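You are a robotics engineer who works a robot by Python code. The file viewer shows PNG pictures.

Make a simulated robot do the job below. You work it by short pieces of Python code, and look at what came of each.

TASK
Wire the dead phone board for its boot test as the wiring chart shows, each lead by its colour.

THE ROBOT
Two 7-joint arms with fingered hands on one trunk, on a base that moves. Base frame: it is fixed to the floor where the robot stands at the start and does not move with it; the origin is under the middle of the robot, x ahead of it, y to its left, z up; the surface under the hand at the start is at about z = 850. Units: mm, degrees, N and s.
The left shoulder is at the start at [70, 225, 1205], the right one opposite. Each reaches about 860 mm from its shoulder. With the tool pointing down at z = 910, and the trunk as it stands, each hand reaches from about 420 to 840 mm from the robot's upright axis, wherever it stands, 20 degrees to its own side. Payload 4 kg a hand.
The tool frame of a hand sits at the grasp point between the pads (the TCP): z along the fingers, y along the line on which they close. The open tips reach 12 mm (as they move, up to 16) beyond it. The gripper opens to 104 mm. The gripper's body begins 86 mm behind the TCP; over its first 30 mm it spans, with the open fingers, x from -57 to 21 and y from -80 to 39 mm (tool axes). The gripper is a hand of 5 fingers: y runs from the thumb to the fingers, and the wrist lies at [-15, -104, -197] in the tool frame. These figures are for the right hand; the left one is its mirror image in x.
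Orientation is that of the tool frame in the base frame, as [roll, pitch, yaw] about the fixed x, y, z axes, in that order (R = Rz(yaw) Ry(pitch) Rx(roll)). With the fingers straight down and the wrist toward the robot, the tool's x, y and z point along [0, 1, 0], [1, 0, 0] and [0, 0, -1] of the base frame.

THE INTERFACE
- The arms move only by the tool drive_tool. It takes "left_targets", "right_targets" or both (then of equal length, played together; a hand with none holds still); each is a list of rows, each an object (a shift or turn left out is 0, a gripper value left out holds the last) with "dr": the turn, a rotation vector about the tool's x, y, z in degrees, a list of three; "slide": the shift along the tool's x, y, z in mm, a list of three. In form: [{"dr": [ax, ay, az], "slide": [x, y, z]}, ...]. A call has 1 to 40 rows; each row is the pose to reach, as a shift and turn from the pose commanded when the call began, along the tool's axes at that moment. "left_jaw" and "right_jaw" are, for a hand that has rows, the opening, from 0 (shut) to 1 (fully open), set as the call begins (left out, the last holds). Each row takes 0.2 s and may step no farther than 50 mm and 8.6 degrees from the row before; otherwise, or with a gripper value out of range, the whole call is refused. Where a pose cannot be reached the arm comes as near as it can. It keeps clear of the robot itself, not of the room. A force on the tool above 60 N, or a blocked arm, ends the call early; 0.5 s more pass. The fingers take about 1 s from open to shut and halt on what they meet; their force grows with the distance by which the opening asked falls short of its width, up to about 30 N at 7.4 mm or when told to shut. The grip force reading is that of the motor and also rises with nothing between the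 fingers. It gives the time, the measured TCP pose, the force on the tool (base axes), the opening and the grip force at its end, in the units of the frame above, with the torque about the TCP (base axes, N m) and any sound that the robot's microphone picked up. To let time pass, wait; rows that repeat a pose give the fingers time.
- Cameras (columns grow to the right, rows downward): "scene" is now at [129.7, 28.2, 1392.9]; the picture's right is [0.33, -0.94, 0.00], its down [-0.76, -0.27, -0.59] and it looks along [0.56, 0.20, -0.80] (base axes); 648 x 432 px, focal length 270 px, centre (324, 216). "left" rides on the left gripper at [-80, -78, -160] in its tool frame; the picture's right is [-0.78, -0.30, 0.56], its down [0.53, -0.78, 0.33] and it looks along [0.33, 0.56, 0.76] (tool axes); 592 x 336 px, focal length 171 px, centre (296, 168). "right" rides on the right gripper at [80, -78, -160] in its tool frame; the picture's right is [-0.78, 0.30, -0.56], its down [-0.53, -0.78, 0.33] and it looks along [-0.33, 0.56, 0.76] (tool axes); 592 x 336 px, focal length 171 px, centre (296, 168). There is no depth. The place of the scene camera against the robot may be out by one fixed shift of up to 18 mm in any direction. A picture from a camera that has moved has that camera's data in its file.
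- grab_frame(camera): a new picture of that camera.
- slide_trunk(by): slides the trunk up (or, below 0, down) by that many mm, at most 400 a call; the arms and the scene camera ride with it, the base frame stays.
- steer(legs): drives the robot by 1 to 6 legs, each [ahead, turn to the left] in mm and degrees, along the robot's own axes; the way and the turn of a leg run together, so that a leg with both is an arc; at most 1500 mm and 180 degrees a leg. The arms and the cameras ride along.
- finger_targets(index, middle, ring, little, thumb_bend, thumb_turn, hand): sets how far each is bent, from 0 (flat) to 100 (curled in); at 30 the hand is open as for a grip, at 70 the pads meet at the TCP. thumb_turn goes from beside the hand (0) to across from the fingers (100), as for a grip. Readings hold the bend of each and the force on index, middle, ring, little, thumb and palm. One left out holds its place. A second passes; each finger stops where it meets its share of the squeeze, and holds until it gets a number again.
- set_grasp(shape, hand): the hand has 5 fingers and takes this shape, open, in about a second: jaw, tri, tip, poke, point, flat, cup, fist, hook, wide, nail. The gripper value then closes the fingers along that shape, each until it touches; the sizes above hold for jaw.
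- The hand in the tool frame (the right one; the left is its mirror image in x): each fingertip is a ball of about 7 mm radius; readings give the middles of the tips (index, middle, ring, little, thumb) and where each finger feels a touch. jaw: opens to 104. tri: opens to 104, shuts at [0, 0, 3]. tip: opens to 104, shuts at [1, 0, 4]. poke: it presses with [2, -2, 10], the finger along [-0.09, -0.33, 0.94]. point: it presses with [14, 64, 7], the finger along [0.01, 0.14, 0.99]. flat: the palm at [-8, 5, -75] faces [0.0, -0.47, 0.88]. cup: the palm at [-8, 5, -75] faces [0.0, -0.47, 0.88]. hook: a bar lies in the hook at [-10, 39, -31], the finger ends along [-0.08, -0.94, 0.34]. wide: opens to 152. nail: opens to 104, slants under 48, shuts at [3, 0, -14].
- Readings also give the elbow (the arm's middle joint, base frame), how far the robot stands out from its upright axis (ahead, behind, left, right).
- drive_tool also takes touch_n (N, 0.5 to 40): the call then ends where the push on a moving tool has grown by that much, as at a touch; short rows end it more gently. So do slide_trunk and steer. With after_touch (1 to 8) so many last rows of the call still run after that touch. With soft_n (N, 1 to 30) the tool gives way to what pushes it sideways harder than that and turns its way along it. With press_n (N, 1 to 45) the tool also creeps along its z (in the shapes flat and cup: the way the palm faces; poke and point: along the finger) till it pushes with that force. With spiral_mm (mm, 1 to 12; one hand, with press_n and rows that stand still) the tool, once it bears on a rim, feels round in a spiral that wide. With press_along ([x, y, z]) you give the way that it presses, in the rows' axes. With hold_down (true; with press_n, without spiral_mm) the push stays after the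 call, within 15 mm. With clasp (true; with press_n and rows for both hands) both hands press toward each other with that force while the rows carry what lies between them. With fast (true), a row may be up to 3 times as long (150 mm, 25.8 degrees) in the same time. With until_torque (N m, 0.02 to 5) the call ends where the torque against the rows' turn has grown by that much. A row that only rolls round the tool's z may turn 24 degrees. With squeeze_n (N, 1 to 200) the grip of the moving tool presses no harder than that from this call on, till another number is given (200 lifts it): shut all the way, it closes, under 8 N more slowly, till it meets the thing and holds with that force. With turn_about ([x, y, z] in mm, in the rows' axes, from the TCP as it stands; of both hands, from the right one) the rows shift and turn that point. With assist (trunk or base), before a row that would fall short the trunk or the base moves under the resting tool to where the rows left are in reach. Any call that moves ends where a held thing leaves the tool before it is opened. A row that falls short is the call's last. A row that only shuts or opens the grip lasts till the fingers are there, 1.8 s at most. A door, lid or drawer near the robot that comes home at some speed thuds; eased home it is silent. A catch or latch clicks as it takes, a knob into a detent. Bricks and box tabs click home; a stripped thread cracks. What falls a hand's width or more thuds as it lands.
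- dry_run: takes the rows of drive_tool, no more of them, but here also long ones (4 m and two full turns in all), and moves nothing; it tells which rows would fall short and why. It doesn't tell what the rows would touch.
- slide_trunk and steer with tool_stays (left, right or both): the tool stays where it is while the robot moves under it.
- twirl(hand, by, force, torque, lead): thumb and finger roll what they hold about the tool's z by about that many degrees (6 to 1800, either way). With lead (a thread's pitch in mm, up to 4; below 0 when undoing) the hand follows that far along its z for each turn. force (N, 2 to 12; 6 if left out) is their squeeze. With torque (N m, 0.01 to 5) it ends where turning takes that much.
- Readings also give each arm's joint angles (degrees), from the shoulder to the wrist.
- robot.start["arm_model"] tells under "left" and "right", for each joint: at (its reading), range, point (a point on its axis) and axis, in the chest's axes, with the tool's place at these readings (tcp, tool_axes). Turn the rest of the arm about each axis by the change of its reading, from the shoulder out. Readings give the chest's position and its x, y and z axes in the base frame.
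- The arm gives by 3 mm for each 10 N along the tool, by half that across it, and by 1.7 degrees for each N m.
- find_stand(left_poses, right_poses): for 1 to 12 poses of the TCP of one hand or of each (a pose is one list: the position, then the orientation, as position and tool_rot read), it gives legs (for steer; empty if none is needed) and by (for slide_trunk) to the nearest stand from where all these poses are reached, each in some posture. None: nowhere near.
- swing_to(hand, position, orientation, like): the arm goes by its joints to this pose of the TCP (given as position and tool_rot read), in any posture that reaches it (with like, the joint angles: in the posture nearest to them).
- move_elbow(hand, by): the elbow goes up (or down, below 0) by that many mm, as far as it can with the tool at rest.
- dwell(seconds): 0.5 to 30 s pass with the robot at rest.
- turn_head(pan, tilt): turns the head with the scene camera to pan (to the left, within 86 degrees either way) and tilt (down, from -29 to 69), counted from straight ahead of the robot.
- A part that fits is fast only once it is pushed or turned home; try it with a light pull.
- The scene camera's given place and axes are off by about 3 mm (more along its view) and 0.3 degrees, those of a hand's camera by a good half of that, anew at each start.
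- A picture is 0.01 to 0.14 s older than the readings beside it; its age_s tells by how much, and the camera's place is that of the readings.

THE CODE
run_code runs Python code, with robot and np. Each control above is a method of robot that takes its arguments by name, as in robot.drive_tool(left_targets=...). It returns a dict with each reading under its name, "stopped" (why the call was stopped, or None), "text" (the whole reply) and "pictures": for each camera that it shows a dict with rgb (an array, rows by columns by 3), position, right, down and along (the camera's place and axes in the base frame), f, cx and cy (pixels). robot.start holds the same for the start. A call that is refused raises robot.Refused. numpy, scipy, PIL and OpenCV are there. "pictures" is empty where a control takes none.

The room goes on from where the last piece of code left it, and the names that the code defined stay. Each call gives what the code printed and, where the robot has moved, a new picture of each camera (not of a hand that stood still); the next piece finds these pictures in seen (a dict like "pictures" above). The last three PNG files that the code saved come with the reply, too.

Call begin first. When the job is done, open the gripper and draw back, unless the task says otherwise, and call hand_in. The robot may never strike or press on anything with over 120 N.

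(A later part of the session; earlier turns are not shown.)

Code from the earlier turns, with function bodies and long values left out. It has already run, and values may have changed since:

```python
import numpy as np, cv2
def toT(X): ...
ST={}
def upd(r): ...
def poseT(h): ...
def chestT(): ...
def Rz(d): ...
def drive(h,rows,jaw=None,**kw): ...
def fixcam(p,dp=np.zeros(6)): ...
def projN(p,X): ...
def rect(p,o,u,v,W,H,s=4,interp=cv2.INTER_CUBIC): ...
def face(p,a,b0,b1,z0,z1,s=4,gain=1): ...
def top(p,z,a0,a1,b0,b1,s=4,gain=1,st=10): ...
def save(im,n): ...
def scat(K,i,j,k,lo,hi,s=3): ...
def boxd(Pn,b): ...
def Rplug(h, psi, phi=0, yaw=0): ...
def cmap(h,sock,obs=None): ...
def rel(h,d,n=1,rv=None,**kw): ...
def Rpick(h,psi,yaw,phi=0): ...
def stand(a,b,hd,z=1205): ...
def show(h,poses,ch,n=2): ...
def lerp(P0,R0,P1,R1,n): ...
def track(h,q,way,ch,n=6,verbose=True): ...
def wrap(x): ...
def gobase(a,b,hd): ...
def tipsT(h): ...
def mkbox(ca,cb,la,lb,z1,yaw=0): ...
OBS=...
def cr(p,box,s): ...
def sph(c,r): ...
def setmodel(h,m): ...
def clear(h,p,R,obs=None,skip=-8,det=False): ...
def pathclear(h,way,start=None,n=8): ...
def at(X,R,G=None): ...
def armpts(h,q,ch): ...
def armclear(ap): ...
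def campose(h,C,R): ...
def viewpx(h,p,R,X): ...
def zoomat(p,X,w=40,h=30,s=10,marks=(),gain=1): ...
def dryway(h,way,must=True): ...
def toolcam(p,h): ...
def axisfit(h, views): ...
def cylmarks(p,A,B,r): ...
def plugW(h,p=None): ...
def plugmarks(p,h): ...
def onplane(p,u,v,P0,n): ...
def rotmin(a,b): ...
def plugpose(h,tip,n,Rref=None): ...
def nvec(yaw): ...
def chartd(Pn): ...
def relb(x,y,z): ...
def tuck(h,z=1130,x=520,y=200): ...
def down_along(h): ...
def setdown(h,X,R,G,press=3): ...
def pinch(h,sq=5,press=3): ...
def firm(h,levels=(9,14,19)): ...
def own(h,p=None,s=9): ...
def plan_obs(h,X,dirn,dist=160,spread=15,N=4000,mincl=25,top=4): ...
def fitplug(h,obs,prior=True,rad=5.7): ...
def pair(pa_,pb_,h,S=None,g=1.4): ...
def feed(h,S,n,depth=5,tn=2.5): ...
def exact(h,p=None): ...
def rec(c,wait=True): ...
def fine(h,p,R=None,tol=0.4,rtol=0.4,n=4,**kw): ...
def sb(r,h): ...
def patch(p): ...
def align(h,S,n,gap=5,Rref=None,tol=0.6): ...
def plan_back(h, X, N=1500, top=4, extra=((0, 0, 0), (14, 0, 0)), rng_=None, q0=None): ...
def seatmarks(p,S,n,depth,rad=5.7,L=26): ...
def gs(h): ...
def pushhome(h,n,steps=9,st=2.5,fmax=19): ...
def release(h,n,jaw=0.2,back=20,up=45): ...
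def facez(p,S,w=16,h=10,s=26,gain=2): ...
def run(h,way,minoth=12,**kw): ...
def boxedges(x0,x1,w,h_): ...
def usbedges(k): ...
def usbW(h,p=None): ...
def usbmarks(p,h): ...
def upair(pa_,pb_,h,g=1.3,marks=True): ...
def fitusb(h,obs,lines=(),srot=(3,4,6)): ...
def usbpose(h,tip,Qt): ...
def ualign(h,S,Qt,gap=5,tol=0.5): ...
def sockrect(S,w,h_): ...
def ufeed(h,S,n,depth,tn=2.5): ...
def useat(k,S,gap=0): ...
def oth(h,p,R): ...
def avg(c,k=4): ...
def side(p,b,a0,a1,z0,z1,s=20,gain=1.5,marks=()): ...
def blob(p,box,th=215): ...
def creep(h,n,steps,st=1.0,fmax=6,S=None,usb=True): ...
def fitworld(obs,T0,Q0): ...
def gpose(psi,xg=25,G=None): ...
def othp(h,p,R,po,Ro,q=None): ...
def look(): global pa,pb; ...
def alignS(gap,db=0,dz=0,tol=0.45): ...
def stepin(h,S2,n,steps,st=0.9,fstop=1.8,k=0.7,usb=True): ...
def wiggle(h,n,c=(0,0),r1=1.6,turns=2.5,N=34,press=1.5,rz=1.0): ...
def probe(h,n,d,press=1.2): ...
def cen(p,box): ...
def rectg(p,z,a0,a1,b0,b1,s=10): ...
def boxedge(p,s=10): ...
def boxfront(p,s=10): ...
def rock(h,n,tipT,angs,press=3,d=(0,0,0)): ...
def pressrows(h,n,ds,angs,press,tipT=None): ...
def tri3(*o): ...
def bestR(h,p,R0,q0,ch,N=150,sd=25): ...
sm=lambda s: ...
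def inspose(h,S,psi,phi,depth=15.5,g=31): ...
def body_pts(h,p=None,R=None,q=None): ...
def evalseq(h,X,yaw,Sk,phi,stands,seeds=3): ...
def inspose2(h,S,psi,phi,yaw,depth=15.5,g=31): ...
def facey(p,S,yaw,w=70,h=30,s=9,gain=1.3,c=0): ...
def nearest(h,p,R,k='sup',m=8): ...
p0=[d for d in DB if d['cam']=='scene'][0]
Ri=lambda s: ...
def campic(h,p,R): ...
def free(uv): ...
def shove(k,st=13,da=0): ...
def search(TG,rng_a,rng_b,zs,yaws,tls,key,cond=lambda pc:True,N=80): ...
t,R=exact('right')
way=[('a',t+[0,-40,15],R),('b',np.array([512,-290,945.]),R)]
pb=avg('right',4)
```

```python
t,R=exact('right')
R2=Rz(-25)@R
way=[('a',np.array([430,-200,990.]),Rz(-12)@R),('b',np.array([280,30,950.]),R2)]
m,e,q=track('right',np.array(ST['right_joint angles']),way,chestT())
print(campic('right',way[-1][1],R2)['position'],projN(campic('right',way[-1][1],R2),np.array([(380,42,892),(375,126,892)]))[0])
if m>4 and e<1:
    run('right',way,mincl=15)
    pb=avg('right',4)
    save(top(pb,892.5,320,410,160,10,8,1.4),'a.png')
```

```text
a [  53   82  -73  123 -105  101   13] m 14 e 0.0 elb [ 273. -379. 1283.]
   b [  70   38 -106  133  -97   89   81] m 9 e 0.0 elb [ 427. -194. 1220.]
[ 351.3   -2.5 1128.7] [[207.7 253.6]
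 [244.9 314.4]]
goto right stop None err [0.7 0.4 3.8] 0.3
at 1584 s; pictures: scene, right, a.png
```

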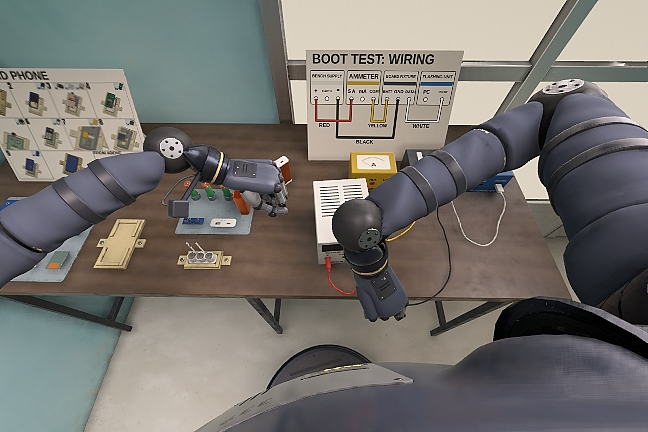

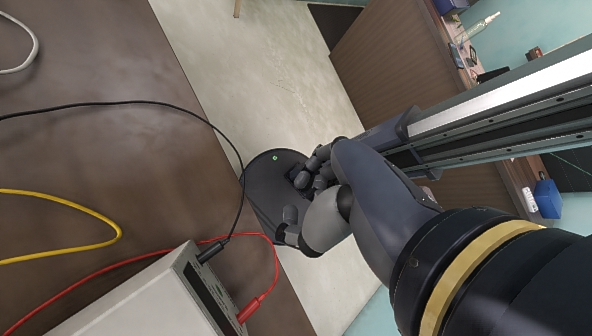

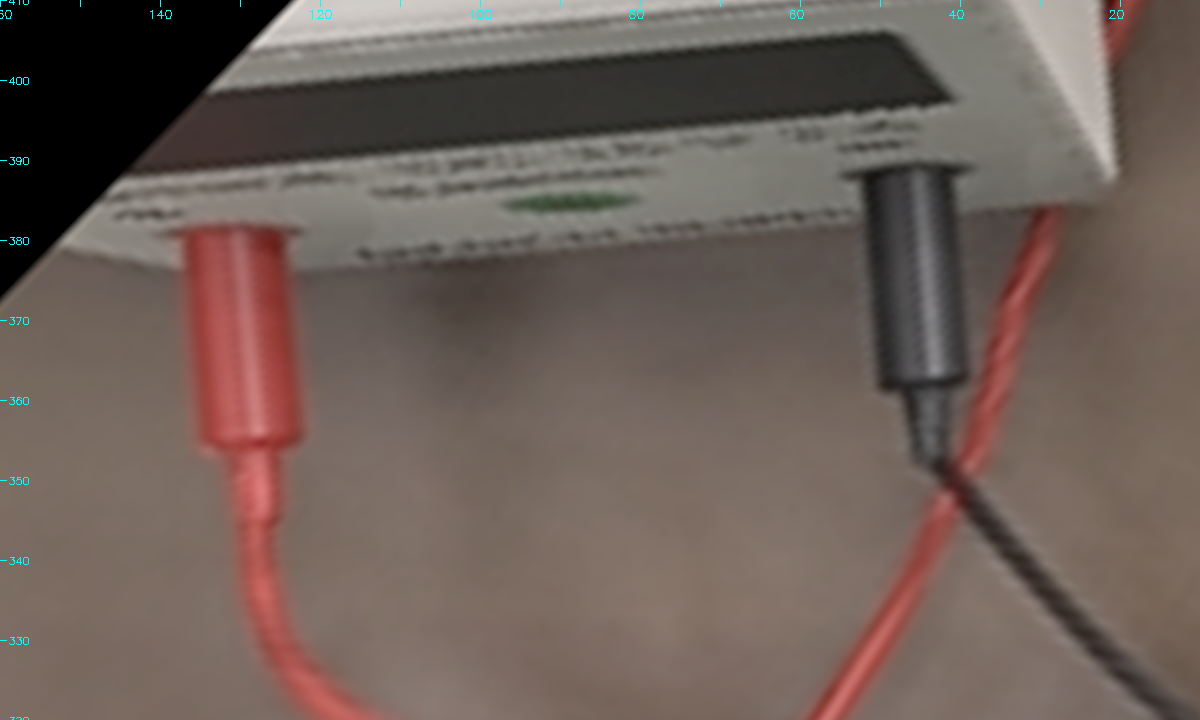

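```python
t,R=exact('right')
way=[('a',np.array([320,-40,1020.]),R),('b',np.array([400,-260,1080.]),Rz(-10)@R)]
m,e,q=track('right',np.array(ST['right_joint angles']),way,chestT())
run('right',way,mincl=15)
t,R=exact('left');way=[('a',np.array([370,330,1080.]),R)]
track('left',np.array(ST['left_joint angles']),way,chestT())
run('left',way,mincl=15)
for hh in('left','right'):
    upd(robot.set_grasp(shape='jaw',hand=hh));setmodel(hh,'open');drive(hh,[{}]*4,jaw=1,squeeze_n=200)
    print(hh,poseT(hh)[0],ST[hh+'_finger_gap'],ST[hh+'_finger forces'],toT(ST[hh+'_wrist_force']))
upd(robot.dwell(seconds=8))
ps=avg('scene',4)
save(cr(ps,(260,30,580,320),4),'a.png')
save(np.vstack([top(ps,851,280,760,900,-460,1,1.2,50),top(p0,851,280,760,900,-460,1,1.2,50)]),'b.png')
```

```text
a [  80   57 -101  140  -87   95   67] m 4 e 0.0 elb [ 390. -285. 1284.]
   b [ 43  99 -53 124 -85 103  21] m 4 e 0.0 elb [ 208. -401. 1355.]
goto right stop None err [-2.9  1.8 -0.4] 0.3
   a [ 70  57 -80 112 -58  56 118] m 32 e 0.0 elb [ 117.  658. 1257.]
left [ 369.6  330.9 1081.2] 99.5 [0.0, 0.0, 0.0, 0.0, 0.1, 0.1] [0.4 0.4 0.1]
right [ 398.6 -258.6 1080.3] 101.6 [0.1, 0.0, 0.0, 0.1, 0.0, 0.1] [-0.7  0.1  0.2]
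at 1605 s; pictures: scene, right, left, a.png, b.png
```

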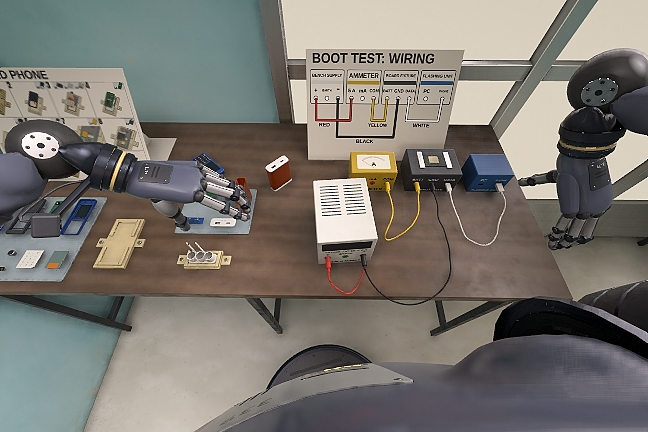

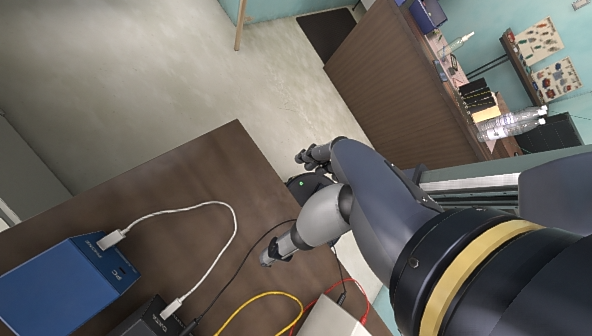

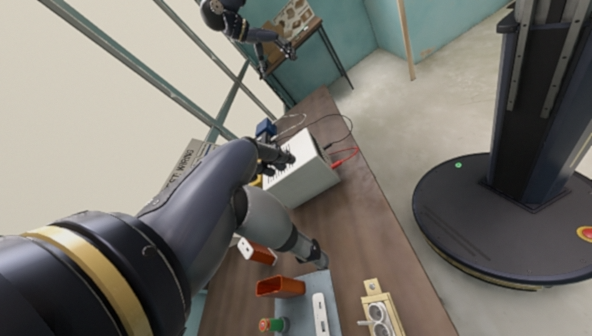

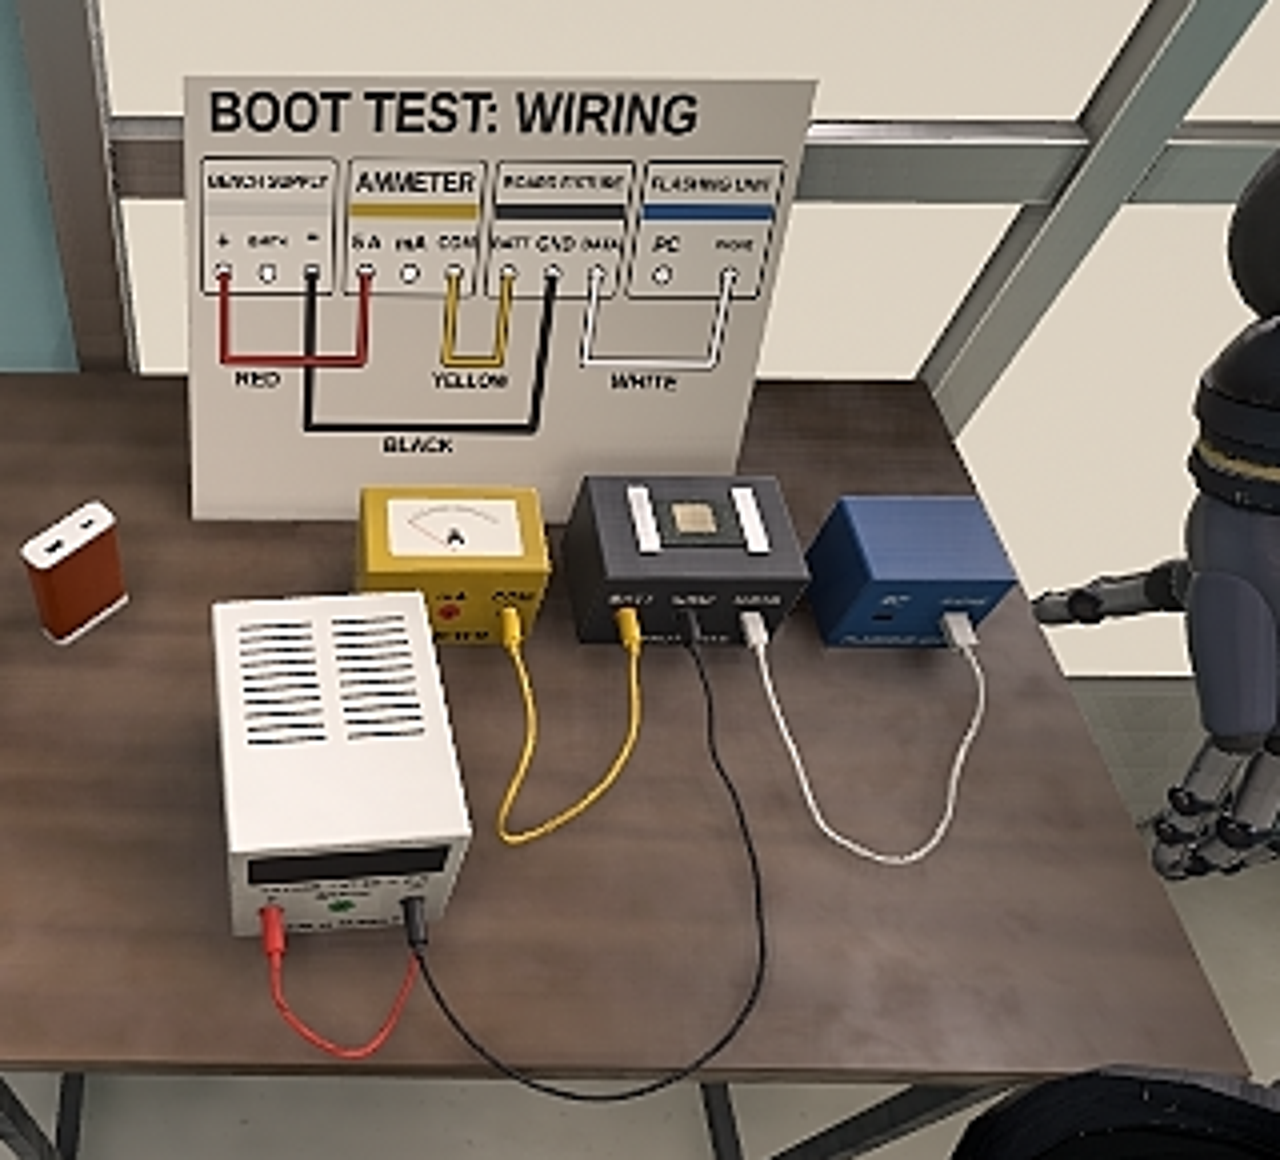

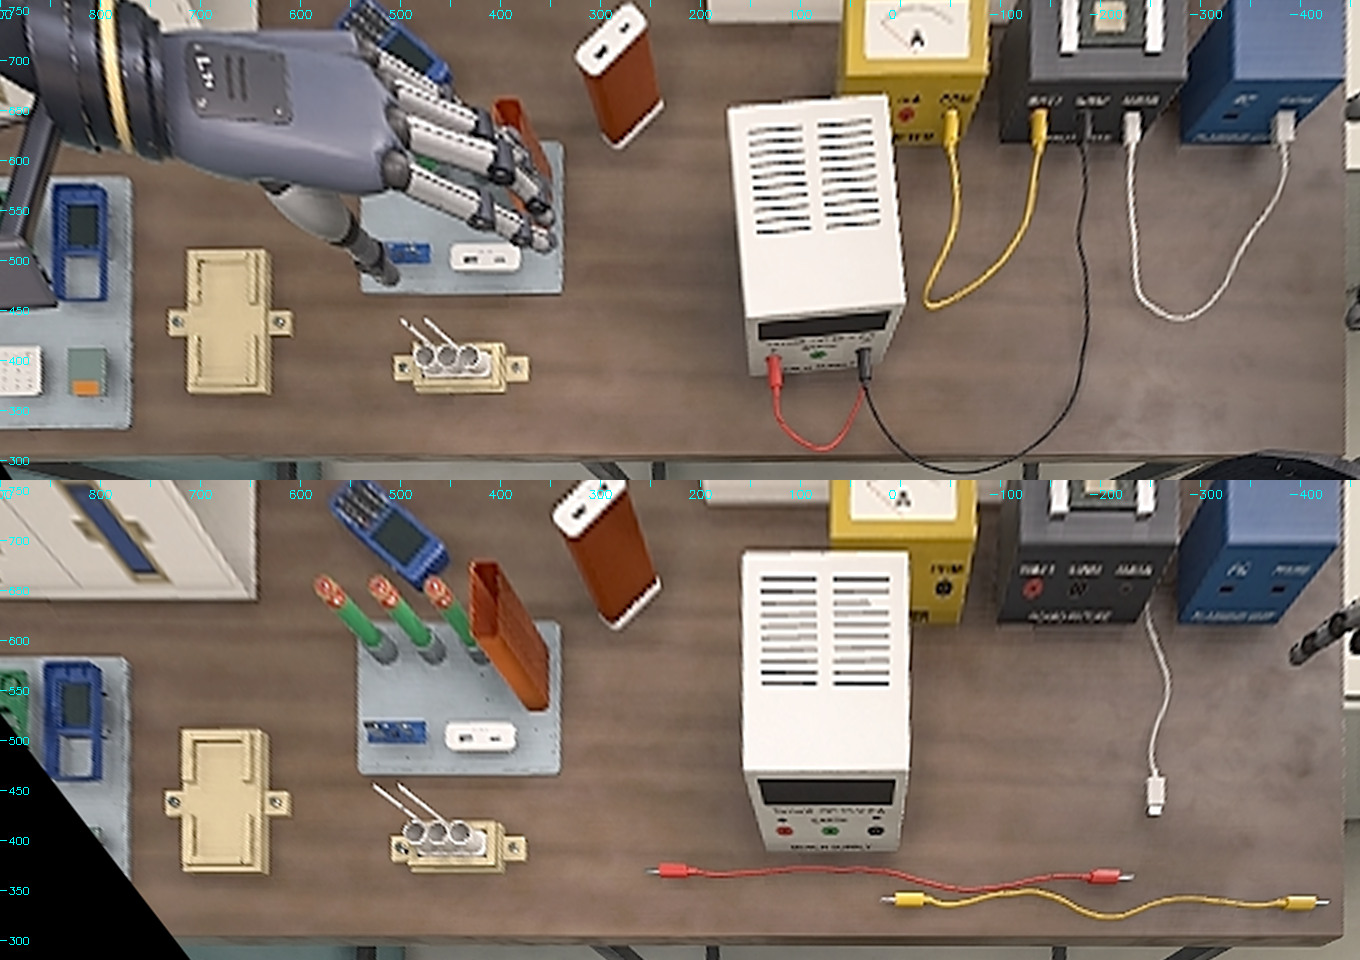

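Request:
hand_in()

```text
Handed in.
```

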